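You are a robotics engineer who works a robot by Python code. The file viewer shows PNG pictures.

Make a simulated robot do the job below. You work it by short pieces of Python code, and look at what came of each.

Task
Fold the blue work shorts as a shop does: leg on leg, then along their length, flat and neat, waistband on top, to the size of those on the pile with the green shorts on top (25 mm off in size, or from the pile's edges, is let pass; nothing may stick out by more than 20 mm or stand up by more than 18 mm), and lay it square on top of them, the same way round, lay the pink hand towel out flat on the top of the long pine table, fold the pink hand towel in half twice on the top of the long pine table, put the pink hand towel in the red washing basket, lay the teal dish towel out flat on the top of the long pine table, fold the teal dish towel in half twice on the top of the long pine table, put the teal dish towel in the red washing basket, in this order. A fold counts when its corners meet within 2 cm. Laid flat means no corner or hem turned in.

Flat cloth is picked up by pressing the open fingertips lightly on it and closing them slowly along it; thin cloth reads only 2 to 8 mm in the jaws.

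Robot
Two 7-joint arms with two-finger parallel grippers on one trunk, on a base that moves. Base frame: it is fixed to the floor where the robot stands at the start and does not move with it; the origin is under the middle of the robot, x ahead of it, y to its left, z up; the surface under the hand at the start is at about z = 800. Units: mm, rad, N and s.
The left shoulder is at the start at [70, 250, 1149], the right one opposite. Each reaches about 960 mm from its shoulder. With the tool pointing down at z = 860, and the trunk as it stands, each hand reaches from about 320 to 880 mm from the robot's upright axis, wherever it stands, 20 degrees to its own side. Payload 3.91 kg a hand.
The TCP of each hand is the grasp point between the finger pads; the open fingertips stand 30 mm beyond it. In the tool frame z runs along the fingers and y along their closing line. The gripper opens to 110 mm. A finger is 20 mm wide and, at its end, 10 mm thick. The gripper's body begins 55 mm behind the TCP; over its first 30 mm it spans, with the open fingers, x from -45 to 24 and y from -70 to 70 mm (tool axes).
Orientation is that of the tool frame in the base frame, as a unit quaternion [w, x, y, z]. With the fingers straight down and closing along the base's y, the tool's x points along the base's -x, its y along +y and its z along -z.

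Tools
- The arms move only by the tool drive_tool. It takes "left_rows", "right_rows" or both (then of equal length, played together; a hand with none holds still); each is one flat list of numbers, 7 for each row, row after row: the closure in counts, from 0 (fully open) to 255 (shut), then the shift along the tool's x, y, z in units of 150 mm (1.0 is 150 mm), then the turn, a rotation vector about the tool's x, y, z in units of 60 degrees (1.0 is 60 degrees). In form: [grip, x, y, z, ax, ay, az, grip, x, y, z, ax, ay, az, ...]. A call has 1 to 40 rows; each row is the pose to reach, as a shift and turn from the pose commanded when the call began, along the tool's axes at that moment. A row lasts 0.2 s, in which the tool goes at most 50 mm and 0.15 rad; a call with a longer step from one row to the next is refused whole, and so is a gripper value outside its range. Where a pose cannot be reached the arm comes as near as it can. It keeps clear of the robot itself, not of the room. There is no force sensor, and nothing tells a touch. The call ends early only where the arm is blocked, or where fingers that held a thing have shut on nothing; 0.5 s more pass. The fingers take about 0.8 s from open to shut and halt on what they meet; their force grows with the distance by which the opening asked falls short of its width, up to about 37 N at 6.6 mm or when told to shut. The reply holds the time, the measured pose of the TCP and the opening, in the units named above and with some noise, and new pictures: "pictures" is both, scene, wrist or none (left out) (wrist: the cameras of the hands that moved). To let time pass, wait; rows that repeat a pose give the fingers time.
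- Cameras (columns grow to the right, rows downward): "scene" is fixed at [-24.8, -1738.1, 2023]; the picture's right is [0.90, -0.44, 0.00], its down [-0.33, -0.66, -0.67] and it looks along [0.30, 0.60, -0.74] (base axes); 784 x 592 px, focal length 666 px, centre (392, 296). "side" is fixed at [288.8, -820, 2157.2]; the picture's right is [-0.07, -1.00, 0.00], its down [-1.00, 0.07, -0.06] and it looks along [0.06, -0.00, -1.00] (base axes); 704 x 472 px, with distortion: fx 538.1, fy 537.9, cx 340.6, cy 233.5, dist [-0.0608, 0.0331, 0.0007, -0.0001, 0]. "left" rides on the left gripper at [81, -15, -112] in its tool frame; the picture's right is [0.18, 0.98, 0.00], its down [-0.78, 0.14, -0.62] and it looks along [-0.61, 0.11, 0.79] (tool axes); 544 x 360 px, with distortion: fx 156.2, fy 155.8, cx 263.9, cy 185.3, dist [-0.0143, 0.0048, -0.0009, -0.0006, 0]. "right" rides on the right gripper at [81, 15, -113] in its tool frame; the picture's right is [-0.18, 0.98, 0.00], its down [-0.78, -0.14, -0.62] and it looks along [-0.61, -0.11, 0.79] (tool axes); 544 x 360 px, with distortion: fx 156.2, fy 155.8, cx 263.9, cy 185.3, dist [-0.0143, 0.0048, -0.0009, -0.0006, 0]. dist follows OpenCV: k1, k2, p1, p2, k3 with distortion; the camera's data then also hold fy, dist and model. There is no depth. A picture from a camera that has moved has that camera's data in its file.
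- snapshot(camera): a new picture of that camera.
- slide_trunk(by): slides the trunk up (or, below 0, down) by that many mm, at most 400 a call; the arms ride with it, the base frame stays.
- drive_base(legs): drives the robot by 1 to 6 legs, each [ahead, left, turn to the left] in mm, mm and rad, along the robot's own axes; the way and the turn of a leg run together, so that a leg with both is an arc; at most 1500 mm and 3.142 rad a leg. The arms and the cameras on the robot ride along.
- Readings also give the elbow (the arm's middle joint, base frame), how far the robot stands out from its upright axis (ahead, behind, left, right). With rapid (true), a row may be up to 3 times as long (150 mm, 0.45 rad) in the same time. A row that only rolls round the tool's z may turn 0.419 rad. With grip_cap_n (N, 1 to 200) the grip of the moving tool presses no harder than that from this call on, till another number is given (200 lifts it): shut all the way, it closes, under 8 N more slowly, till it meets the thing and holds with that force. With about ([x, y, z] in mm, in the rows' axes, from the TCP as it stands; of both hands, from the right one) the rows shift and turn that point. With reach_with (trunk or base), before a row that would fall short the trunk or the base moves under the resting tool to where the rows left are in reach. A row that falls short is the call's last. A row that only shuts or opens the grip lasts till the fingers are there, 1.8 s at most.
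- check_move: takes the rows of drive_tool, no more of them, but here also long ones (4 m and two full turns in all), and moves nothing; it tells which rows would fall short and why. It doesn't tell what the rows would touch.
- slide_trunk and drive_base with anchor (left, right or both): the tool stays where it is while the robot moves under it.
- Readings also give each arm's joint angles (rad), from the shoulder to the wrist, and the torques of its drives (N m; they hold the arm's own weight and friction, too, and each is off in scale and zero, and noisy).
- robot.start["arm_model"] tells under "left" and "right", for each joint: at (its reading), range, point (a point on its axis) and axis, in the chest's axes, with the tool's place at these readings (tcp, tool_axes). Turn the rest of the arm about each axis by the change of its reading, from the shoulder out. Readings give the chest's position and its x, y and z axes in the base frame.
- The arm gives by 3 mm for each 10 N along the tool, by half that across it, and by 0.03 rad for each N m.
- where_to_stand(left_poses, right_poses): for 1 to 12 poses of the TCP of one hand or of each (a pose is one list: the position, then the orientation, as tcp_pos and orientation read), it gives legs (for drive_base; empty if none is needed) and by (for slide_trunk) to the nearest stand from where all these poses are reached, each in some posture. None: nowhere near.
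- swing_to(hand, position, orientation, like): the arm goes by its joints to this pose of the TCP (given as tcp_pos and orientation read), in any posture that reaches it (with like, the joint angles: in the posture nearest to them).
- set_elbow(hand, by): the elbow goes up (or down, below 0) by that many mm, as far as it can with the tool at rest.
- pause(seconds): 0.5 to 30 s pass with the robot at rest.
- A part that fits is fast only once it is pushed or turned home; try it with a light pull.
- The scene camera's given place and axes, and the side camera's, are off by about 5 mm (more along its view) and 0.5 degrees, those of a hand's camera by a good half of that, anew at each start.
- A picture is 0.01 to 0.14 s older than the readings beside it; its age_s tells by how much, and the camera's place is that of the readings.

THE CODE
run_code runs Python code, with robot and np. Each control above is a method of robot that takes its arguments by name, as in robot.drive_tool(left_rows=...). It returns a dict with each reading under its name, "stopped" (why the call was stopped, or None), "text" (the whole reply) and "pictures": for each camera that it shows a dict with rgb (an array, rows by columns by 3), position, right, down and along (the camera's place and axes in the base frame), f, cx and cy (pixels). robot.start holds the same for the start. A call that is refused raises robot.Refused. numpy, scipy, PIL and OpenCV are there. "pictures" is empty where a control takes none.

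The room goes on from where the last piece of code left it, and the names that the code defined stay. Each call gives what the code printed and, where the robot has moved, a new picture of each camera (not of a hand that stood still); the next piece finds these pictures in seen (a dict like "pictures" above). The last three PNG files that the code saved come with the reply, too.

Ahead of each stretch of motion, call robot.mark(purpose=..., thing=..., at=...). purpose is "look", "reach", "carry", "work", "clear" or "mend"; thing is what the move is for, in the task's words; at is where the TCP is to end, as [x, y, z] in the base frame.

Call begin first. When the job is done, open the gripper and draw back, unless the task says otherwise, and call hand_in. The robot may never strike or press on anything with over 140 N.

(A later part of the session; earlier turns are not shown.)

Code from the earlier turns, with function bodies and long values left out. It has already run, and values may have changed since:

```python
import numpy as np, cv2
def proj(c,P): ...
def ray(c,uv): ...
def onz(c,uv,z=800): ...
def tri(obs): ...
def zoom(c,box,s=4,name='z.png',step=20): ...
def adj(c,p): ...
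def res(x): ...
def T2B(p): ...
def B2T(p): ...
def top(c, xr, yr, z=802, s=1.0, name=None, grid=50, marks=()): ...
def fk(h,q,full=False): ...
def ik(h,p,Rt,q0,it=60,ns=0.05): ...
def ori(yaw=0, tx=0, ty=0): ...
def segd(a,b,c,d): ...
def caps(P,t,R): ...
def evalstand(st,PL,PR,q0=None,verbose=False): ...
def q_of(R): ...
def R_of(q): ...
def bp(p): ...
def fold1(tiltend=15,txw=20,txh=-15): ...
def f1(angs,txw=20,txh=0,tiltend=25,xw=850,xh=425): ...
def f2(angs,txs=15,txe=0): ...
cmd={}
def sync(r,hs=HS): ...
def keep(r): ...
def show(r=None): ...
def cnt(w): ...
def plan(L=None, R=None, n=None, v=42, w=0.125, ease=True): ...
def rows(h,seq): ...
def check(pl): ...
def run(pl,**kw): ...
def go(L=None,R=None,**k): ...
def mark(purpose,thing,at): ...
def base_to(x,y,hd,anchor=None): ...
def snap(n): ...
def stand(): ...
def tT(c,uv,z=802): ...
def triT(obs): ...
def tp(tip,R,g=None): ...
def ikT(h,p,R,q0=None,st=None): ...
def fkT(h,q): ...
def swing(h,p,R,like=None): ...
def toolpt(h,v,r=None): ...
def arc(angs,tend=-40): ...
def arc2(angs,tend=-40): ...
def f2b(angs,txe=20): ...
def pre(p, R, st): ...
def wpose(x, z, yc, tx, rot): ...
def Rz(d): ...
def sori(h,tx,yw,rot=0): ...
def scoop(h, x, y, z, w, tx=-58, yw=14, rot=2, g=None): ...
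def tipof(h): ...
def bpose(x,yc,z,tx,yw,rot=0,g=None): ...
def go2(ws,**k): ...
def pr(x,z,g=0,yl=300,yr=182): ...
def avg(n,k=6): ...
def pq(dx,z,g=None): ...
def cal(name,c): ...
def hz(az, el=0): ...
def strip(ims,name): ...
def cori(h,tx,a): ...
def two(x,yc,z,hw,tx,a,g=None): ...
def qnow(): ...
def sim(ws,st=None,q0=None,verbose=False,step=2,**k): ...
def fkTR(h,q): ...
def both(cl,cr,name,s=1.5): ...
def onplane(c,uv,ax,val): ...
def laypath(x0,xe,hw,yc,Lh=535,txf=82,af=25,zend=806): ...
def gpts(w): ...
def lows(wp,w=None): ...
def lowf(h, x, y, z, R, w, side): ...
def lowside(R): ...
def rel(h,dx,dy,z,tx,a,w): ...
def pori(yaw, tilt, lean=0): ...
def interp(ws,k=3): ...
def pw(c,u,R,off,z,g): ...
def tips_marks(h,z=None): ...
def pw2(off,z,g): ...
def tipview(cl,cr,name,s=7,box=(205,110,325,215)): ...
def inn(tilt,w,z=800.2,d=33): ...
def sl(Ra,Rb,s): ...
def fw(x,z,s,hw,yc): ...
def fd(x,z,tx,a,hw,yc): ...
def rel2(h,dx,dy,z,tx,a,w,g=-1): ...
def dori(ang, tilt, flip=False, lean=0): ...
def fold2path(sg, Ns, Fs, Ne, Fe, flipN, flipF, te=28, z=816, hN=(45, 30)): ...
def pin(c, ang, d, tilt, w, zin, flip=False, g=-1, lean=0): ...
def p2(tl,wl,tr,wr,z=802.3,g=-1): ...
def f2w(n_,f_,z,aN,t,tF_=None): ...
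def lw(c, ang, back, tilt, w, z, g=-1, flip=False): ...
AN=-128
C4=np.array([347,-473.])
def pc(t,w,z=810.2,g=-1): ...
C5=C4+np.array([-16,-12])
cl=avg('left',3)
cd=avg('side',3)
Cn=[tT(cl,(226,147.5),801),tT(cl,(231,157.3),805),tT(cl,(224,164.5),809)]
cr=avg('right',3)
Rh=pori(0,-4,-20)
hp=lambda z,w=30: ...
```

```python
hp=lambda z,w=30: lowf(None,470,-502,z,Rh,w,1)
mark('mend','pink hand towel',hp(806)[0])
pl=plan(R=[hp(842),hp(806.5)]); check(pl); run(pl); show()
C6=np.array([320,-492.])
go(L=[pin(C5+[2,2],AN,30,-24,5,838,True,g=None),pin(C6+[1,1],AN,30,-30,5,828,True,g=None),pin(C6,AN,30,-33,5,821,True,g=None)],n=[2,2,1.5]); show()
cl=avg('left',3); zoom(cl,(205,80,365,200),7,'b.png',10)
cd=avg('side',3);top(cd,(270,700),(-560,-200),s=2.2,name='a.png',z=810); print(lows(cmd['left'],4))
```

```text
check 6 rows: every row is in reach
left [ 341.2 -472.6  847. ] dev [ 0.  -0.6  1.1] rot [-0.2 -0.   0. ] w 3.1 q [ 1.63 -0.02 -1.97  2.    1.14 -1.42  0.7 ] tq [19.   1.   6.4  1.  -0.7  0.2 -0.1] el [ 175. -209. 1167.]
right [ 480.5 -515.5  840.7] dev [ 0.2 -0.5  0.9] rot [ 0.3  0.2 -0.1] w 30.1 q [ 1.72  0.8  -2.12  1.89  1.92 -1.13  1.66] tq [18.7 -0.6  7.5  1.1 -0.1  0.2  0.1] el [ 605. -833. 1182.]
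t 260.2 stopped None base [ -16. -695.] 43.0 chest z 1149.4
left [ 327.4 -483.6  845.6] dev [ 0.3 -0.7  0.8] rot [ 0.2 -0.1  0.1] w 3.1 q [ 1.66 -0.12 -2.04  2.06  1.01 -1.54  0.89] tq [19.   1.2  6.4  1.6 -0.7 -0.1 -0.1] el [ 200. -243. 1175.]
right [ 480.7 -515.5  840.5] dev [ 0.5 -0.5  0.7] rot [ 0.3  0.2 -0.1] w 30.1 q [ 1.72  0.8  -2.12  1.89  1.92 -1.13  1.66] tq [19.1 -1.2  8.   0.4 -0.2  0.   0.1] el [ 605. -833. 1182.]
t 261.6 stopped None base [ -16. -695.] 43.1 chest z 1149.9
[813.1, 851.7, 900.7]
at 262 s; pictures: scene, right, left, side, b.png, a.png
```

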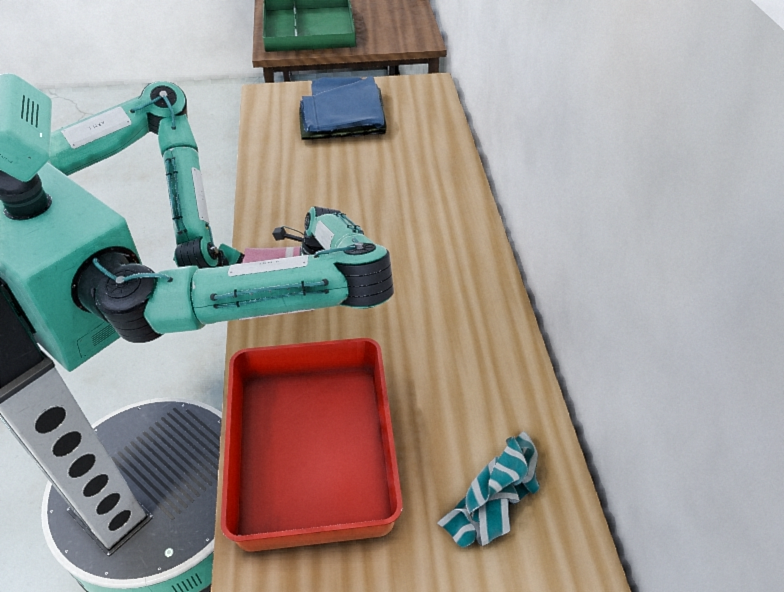

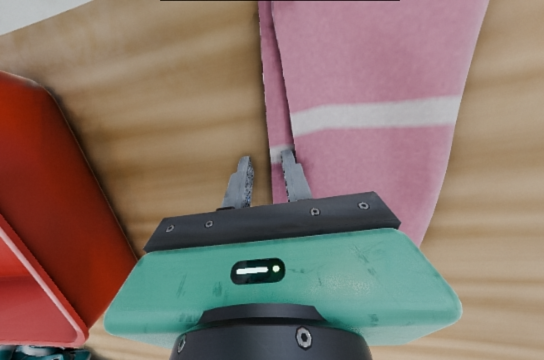

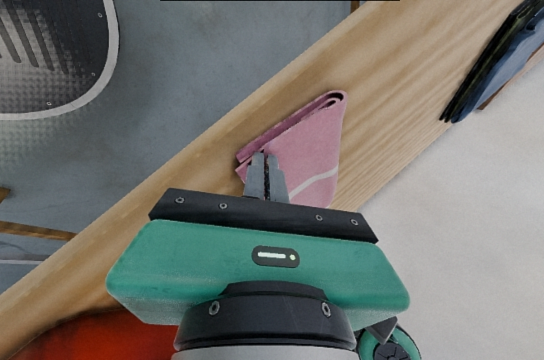

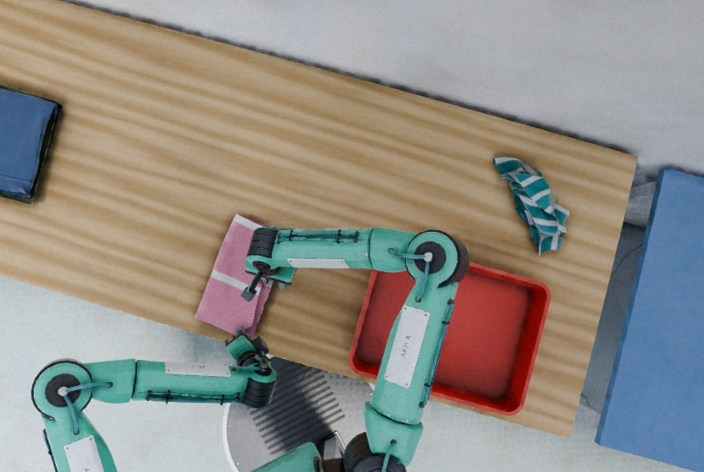

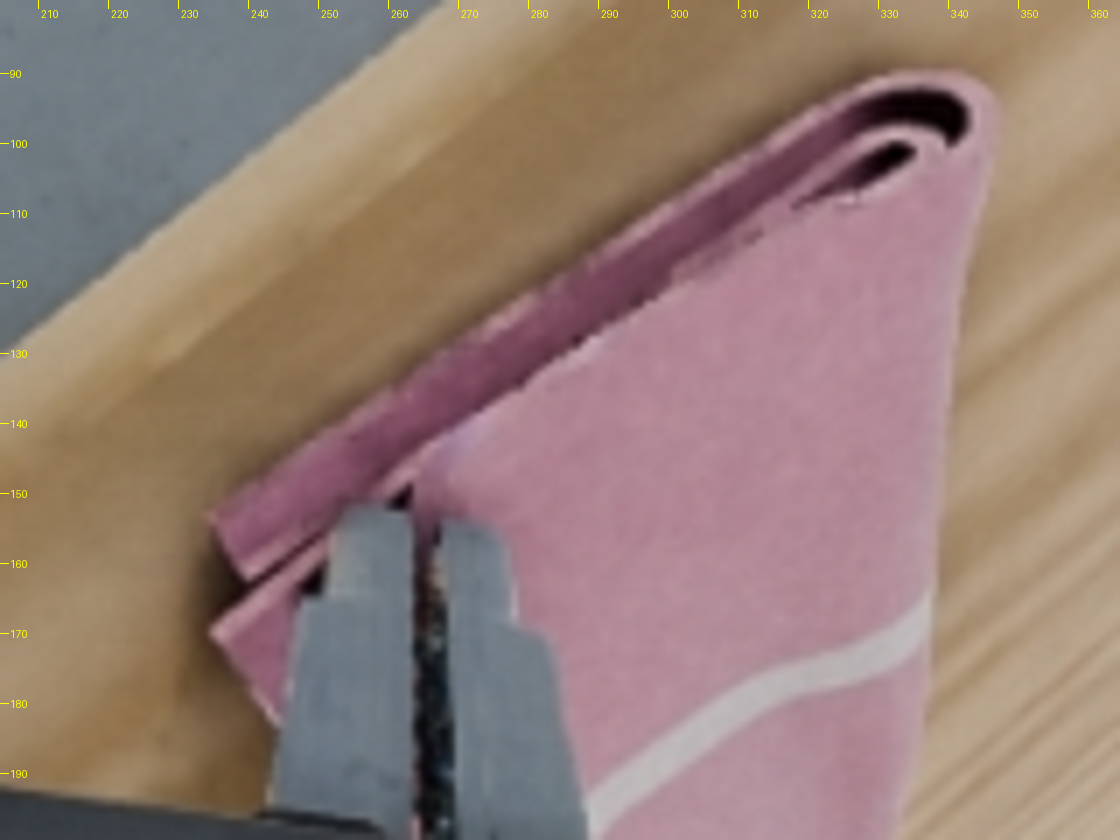

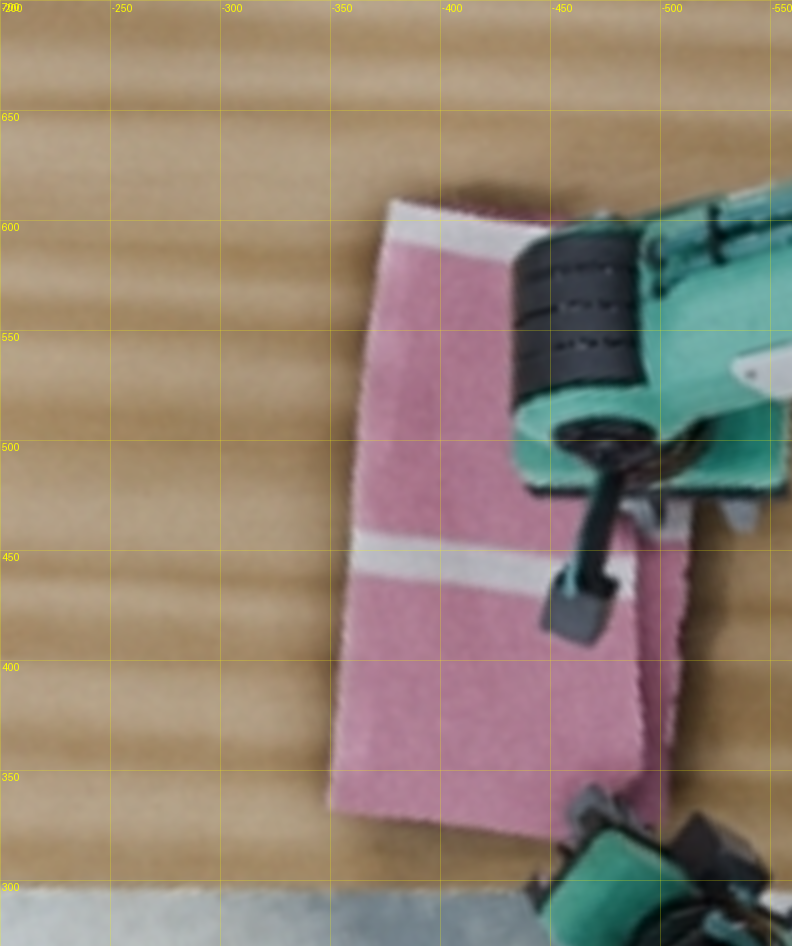

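```python
u_=np.array([np.cos(np.radians(AN)),np.sin(np.radians(AN))])
def lo(back,t,w,z):
    R=dori(AN,t,True); return lowf(None,*(C6-u_*26+u_*back),z,R,w,-1)
ws=[(lo(0,-33,14,814),hp(806.5)),(lo(8,-33,24,814.5),hp(806.5)),(lo(36,-31,28,815),hp(806.5)),(lo(42,-22,34,845),hp(835)),(tp((345,-490,905),dori(-115,-8,True),40),tp((560,-500,900),pori(0,0,-4),40))]
print(sim(ws,n=[1.5,1.5,2,2,3]))
mark('clear','pink hand towel',ws[-1][0][0])
go2(ws,n=[1.5,1.5,2,2,3]); show()
cd=avg('side',5); cl=avg('left',4); cr=avg('right',3)
zoom(cl,(225,100,305,165),14,'a.png',5); top(cd,(270,700),(-560,-200),s=2.2,name='b.png',z=810); top(cr,(480,640),(-560,-400),s=5,name='c.png',grid=10,z=808)
```

```text
(0, 54, np.float64(0.31), 107)
left [ 342.8 -494.3  935.4] dev [-0.4 -0.5  0.7] rot [ 0.2  0.3 -0.1] w 40.9 q [ 1.67  0.03 -1.71  1.95  1.5  -1.5   0.73] tq [21.1  0.8  7.6  0.4 -0.6  0.3 -0. ] el [ 162. -195. 1186.]
right [ 562.6 -501.   930.3] dev [ 0.6 -1.   0.4] rot [ 0.2 -0.  -0.2] w 39.9 q [ 1.92  0.84 -2.11  1.87  1.79 -1.24  1.68] tq [19.8 -3.6  9.3 -0.3 -0.2  0.1  0.1] el [ 596. -855. 1236.]
t 264.2 stopped None base [ -16. -695.] 43.0 chest z 1148.3
at 264 s; pictures: scene, right, left, side, a.png, b.png, c.png
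```

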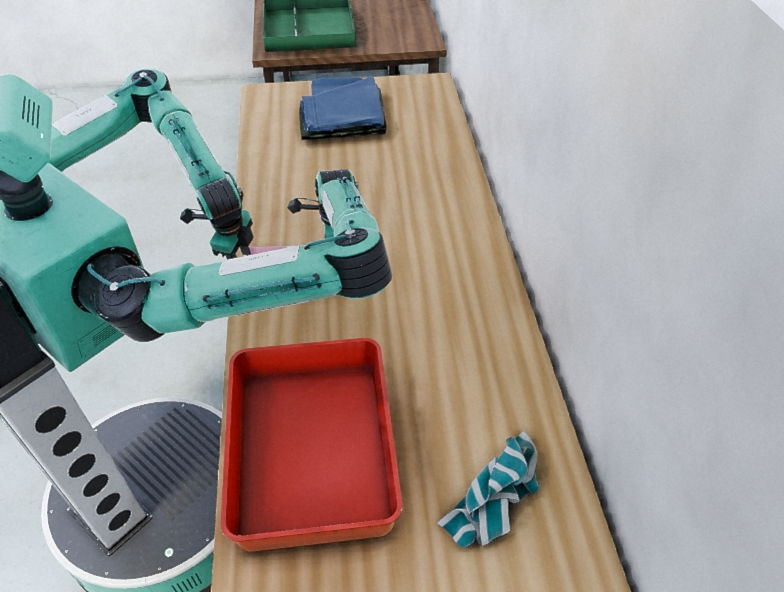

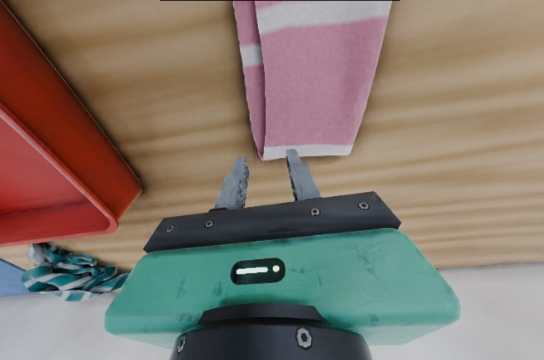

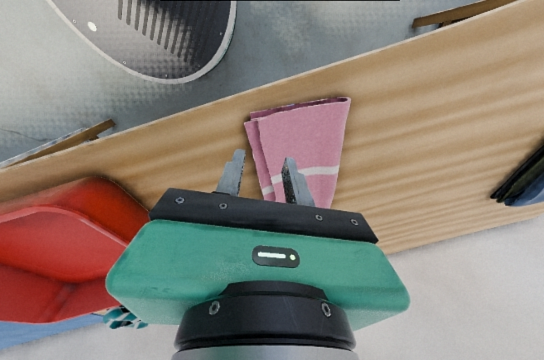

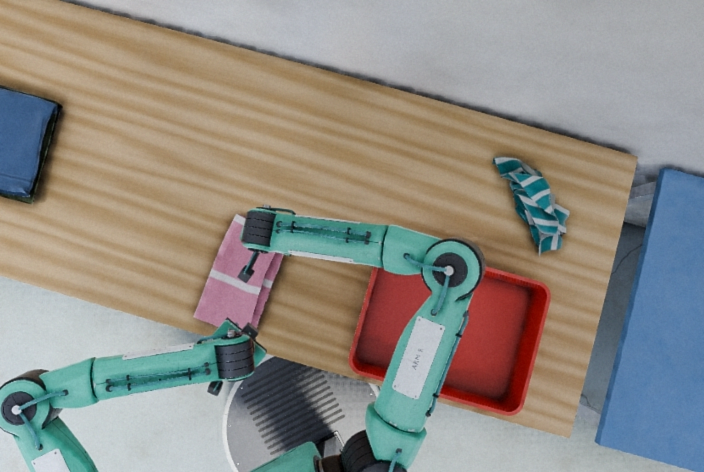

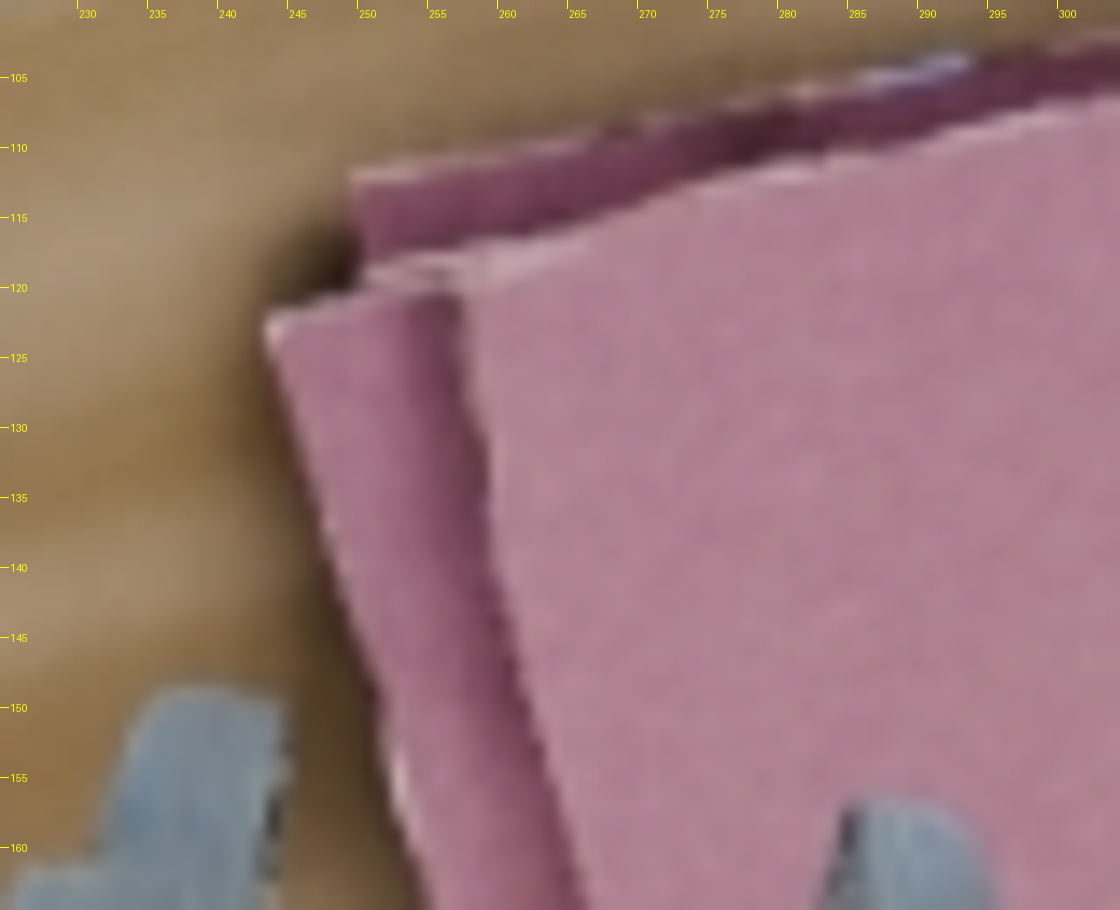

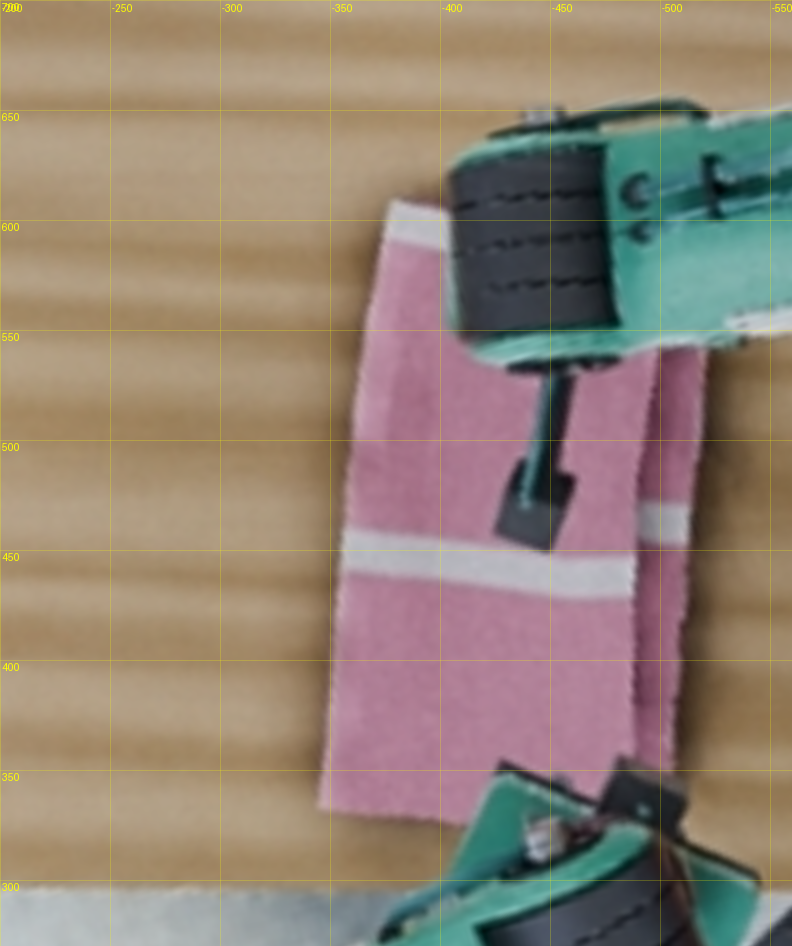

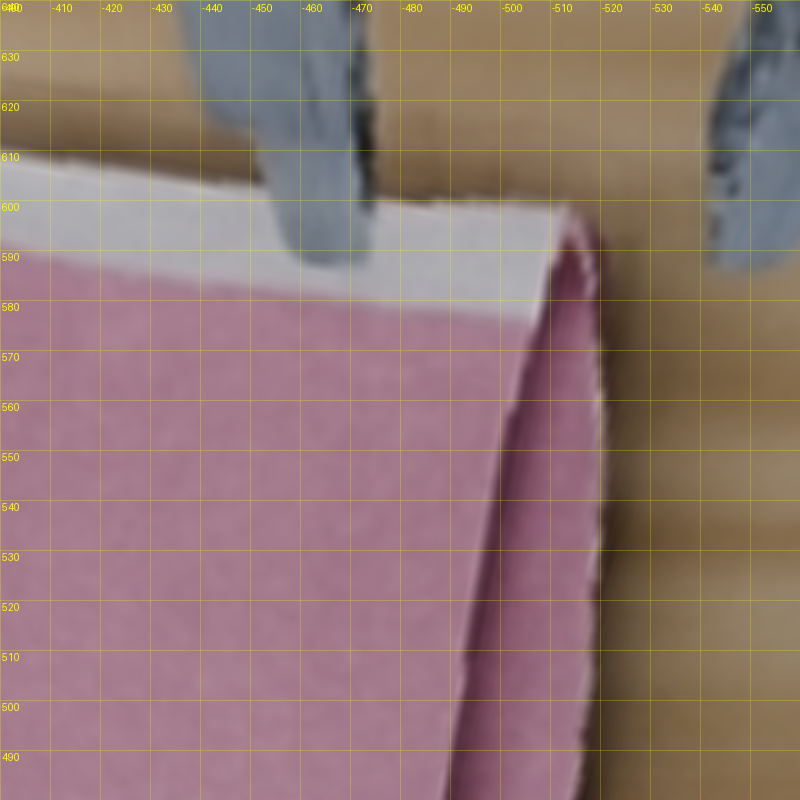

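```python
for z4 in(813,817):
    Cn=[tT(cl,(249.7,112),801),tT(cl,(250.6,118.7),805),tT(cl,(243.6,122.5),809),tT(cl,(257.5,119.3),z4)]
    print([c_.round(1) for c_ in Cn]); print(np.round([[np.linalg.norm(a-b) for a in Cn] for b in Cn],1))
top(B_side:=cal('side',robot.start['pictures']['side']),(260,720),(-1200,-680),s=2,name='a.png',z=805)
top(B_side,(260,720),(-1200,-680),s=2,name='b.png',z=930)
cs=avg('scene',3); zoom(cs,(205,325,425,565),4,'c.png',20)
```

```text
[array([ 318.8, -488.9,  801. ]), array([ 326.9, -490.5,  805. ]), array([ 327.8, -501.8,  809. ]), array([ 328.3, -481.2,  813. ])]
[[ 0.   9.2 17.7 17.2]
 [ 9.2  0.  12.  12.4]
 [17.7 12.   0.  21. ]
 [17.2 12.4 21.   0. ]]
[array([ 318.8, -488.9,  801. ]), array([ 326.9, -490.5,  805. ]), array([ 327.8, -501.8,  809. ]), array([ 327. , -481.2,  817. ])]
[[ 0.   9.2 17.7 19.6]
 [ 9.2  0.  12.  15.2]
 [17.7 12.   0.  22.1]
 [19.6 15.2 22.1  0. ]]
at 264 s; pictures: a.png, b.png, c.png
```

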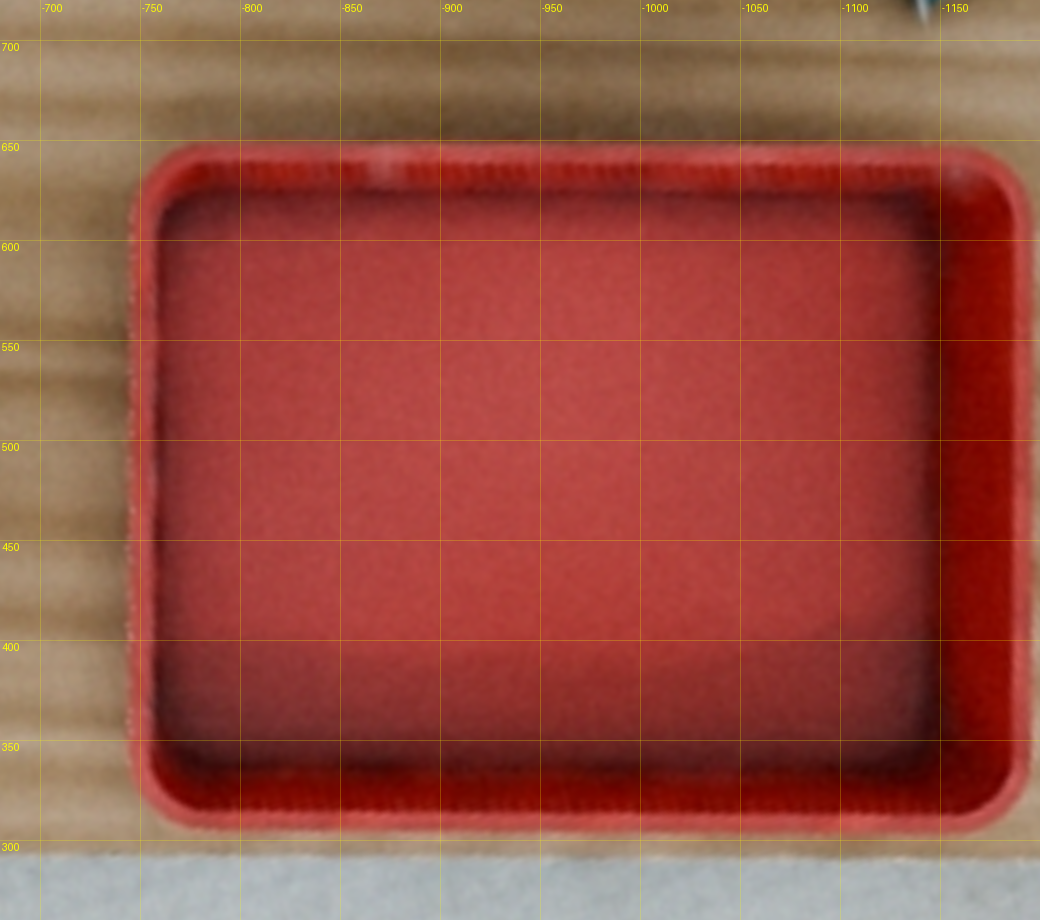

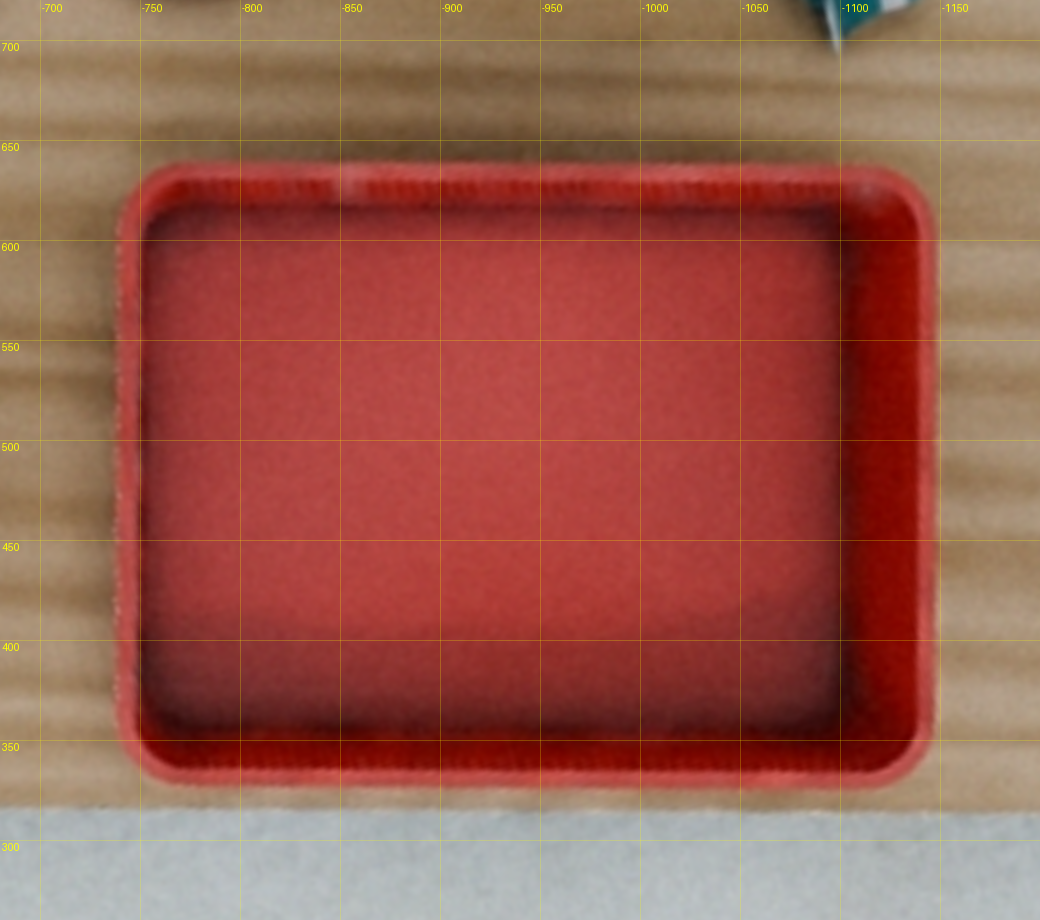

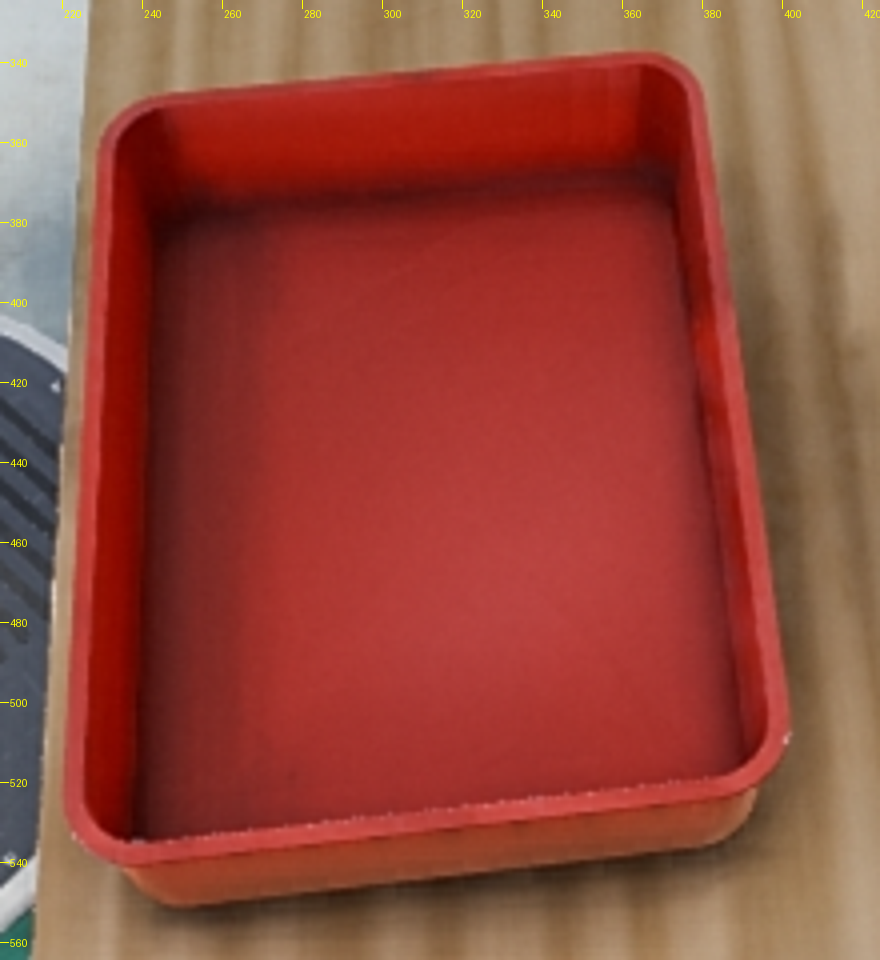

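```python
cl=avg('left',8)
zoom(cl,(315,85,365,120),22,'a.png',5)
top(cl,(300,380),(-520,-330),s=7,name='b.png',grid=10,z=810)
print(B2T(cl['position']).round())
```

```text
[ 257. -486. 1045.]
at 264 s; pictures: a.png, b.png
```

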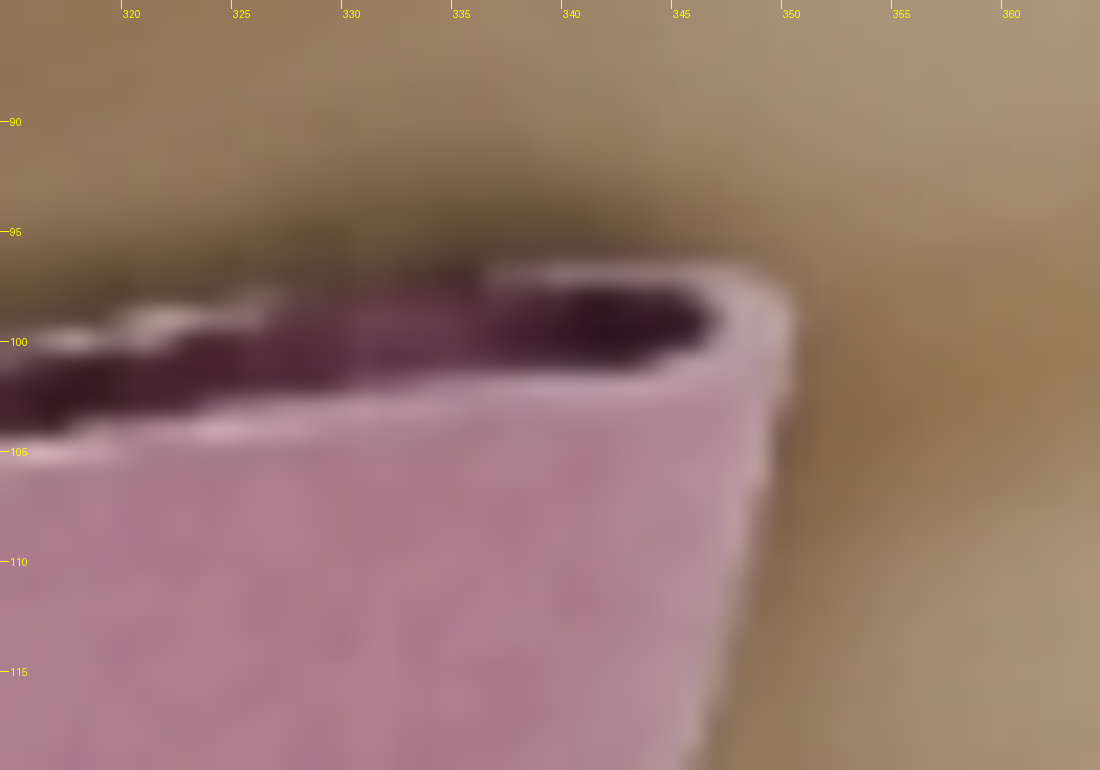

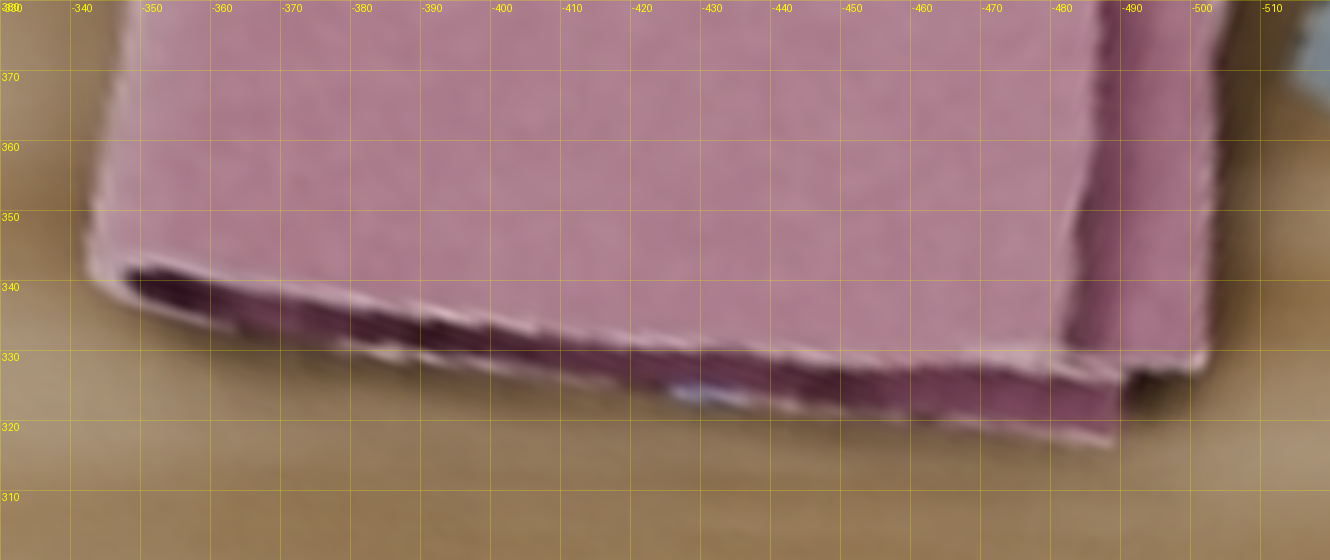

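```python
T4=np.array([325,-485.5])
def ic(w,z,t=0,o=6,g=-1):
    # outer pad's edge o mm inside the tip
    R=dori(AN,t,True); p,R,_=lowf(None,*(T4-u_*o),z,R,w,-1); return (p,R,w if g==-1 else g)
mark('mend','pink hand towel',ic(27,811)[0])
pl=plan(L=[ic(27,836,0,9)]); check(pl); run(pl); show()
cl0=cl; cl=avg('left',4)
i1=top(cl,(295,385),(-520,-430),s=8,name='im',grid=10,z=815,marks=tips_marks('left')); i1.save('a.png'); zoom(cl,(215,115,305,185),12,'b.png',5)
```

```text
check 4 rows: every row is in reach
left [ 338.7 -468.6  865.9] dev [-0.2 -0.8 -0.1] rot [ 0.2  0.1 -0.1] w 29.0 q [ 1.54  0.13 -1.78  1.91  1.46 -1.38  0.38] tq [21.4  0.5  7.8  1.2 -0.4  0.2 -0.1] el [ 136. -167. 1130.]
right [ 562.7 -501.   929.8] dev [ 0.6 -1.  -0.1] rot [ 0.2 -0.  -0.2] w 39.9 q [ 1.92  0.84 -2.11  1.87  1.79 -1.24  1.68] tq [20.  -2.8  9.5 -0.8 -0.   0.  -0. ] el [ 596. -855. 1236.]
t 265.5 stopped None base [ -16. -695.] 43.0 chest z 1148.3
at 265 s; pictures: scene, left, side, a.png, b.png
```

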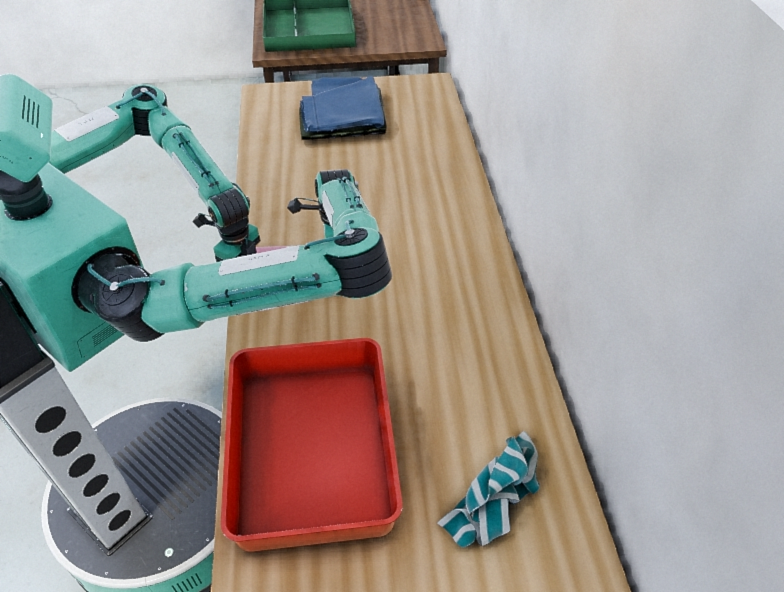

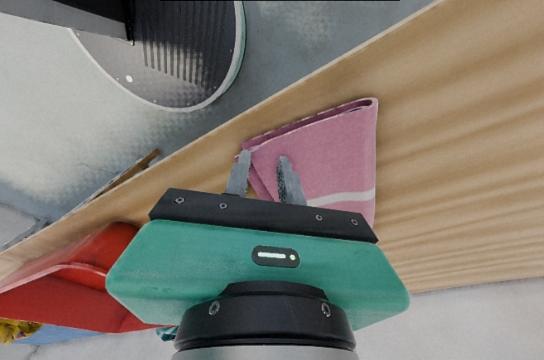

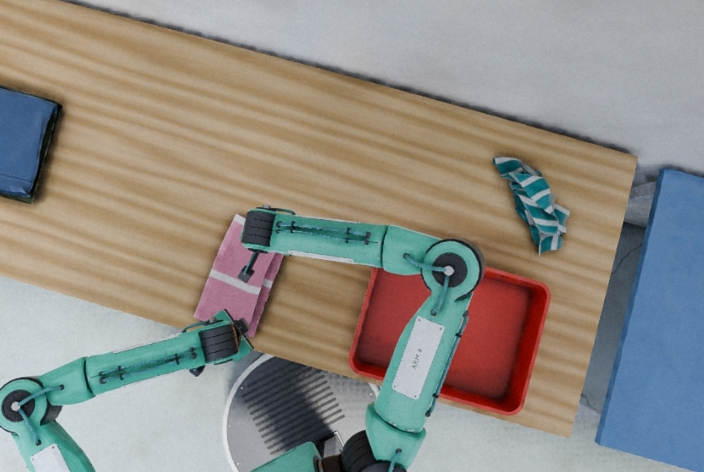

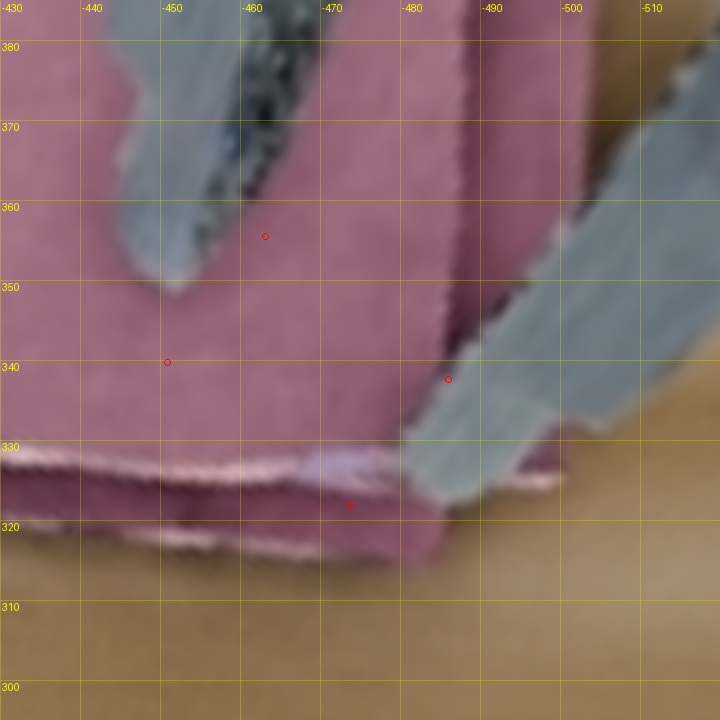

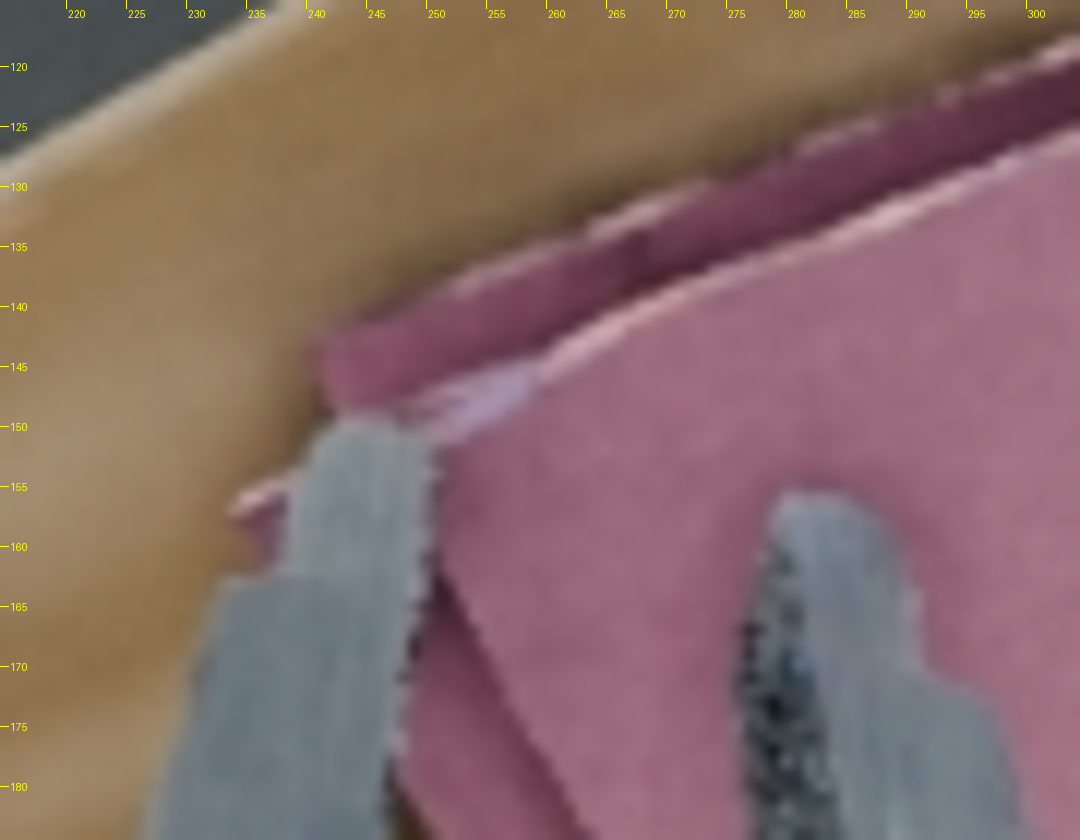

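```python
go(L=[ic(28,824,0,9),ic(28,810.6,-0.5,7)],n=[1.5,2]); show()
go(L=[ic(17,810.6,-0.5,7)],n=[3],grip_cap_n=12); show()
cl=avg('left',4); zoom(cl,(215,115,305,185),12,'b.png',5)
```

```text
left [ 337.7 -469.3  842.9] dev [-0.  -0.1  2.1] rot [ 0.5 -0.1 -0.1] w 26.2 q [ 1.51  0.12 -1.82  1.9   1.41 -1.35  0.39] tq [19.6 -0.8  6.3  2.  -0.2  0.5 -0.1] el [ 139. -171. 1121.]
right [ 562.9 -501.   929.6] dev [ 0.8 -1.  -0.3] rot [ 0.2 -0.  -0.2] w 39.9 q [ 1.92  0.84 -2.11  1.87  1.79 -1.23  1.68] tq [20.4 -3.3  9.4 -0.2 -0.   0.   0.1] el [ 596. -855. 1237.]
t 266.9 stopped None base [ -15. -695.] 43.0 chest z 1150.1
left [ 334.7 -474.1  842.5] dev [ 0.3 -0.6  1.7] rot [ 0.4 -0.5 -0.1] w 17.1 q [ 1.51  0.11 -1.83  1.91  1.4  -1.35  0.41] tq [18.1 -1.   6.6  1.8  0.1  0.5 -0.1] el [ 140. -171. 1120.]
right [ 562.9 -501.   929.7] dev [ 0.8 -1.  -0.2] rot [ 0.2 -0.  -0.2] w 39.9 q [ 1.92  0.84 -2.11  1.87  1.79 -1.23  1.68] tq [20.3 -3.3  9.6 -0.6  0.   0.   0. ] el [ 596. -855. 1237.]
t 268.0 stopped None base [ -15. -695.] 43.0 chest z 1150.1
at 268 s; pictures: scene, left, side, b.png
```

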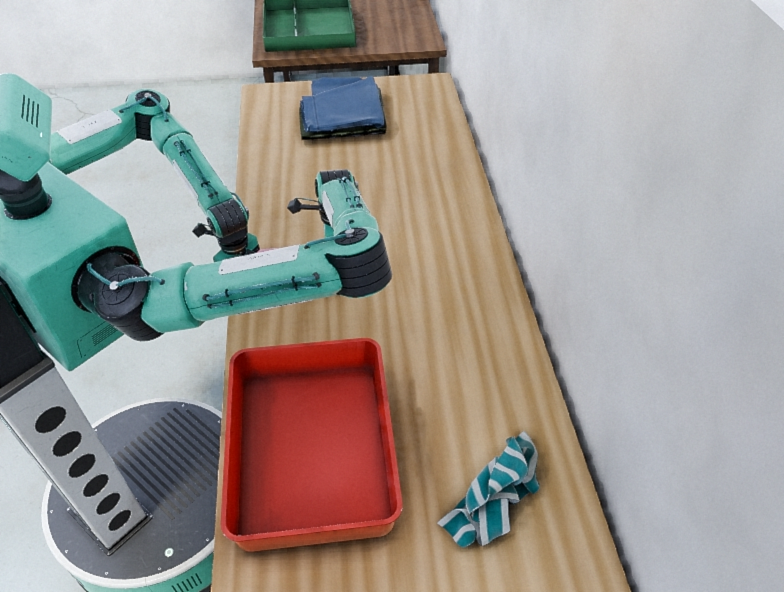

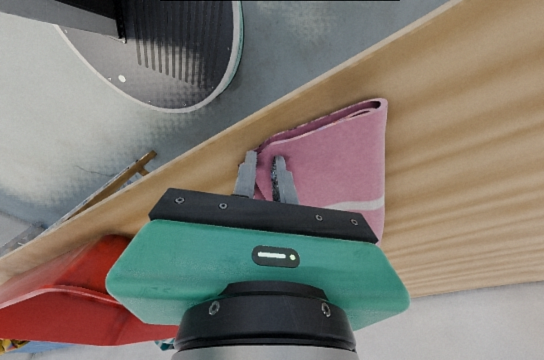

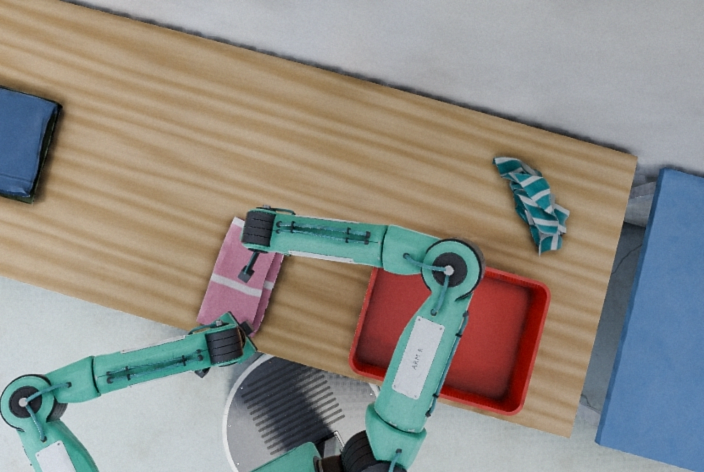

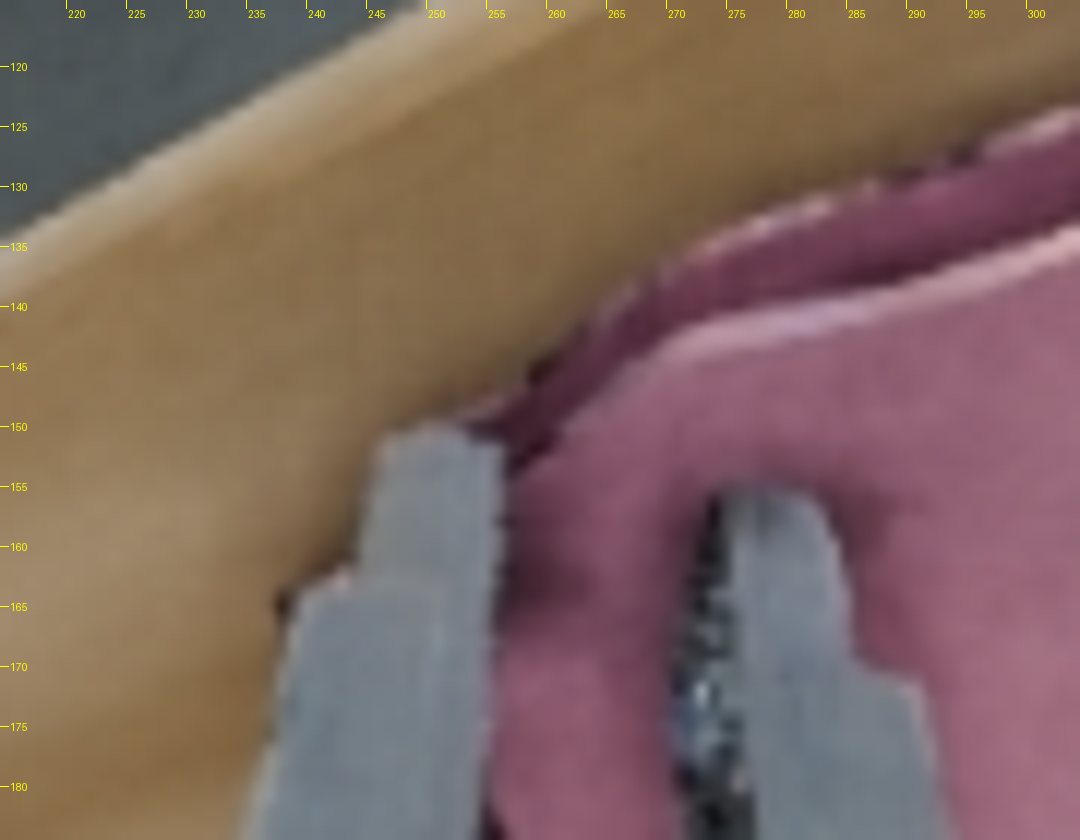

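```python
go(L=[ic(12.5,810.8,-0.5,7)],n=[2],grip_cap_n=12); show()
cl=avg('left',4); zoom(cl,(215,115,305,185),10,'a.png',5)
ws=[ic(14,818,6,7),ic(24,835,4,7),tp((345,-490,895),dori(-115,-8,True),40)]
go(L=ws,n=[2,1.5,3]); show()
cl=avg('left',6); zoom(cl,(225,100,305,165),14,'b.png',5)
```

```text
left [ 333.9 -475.4  843.1] dev [ 0.9 -0.1  2.2] rot [ 0.3 -0.3 -0.1] w 12.2 q [ 1.51  0.11 -1.82  1.91  1.4  -1.35  0.42] tq [18.2 -1.7  6.3  2.6 -0.1  0.6  0. ] el [ 140. -172. 1120.]
right [ 562.9 -501.   929.7] dev [ 0.8 -1.  -0.2] rot [ 0.2 -0.  -0.2] w 39.9 q [ 1.92  0.84 -2.11  1.87  1.79 -1.23  1.68] tq [20.2 -2.9  9.4 -0.5  0.  -0.1  0.1] el [ 596. -855. 1237.]
t 268.8 stopped None base [ -16. -695.] 43.0 chest z 1150.1
left [ 343.2 -495.2  925.2] dev [-0.1 -1.4  0.5] rot [ 0.3  0.  -0. ] w 39.9 q [ 1.67  0.03 -1.73  1.95  1.5  -1.49  0.74] tq [20.6  1.6  7.6 -0.3 -0.6  0.2 -0.1] el [ 163. -196. 1181.]
right [ 562.9 -501.1  929.7] dev [ 0.8 -1.1 -0.2] rot [ 0.2  0.1 -0.2] w 39.9 q [ 1.93  0.84 -2.1   1.87  1.8  -1.24  1.68] tq [19.5 -3.   9.5 -0.9 -0.1  0.   0.1] el [ 596. -856. 1234.]
t 270.7 stopped None base [ -16. -695.] 43.1 chest z 1143.9
at 271 s; pictures: scene, left, side, a.png, b.png
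```

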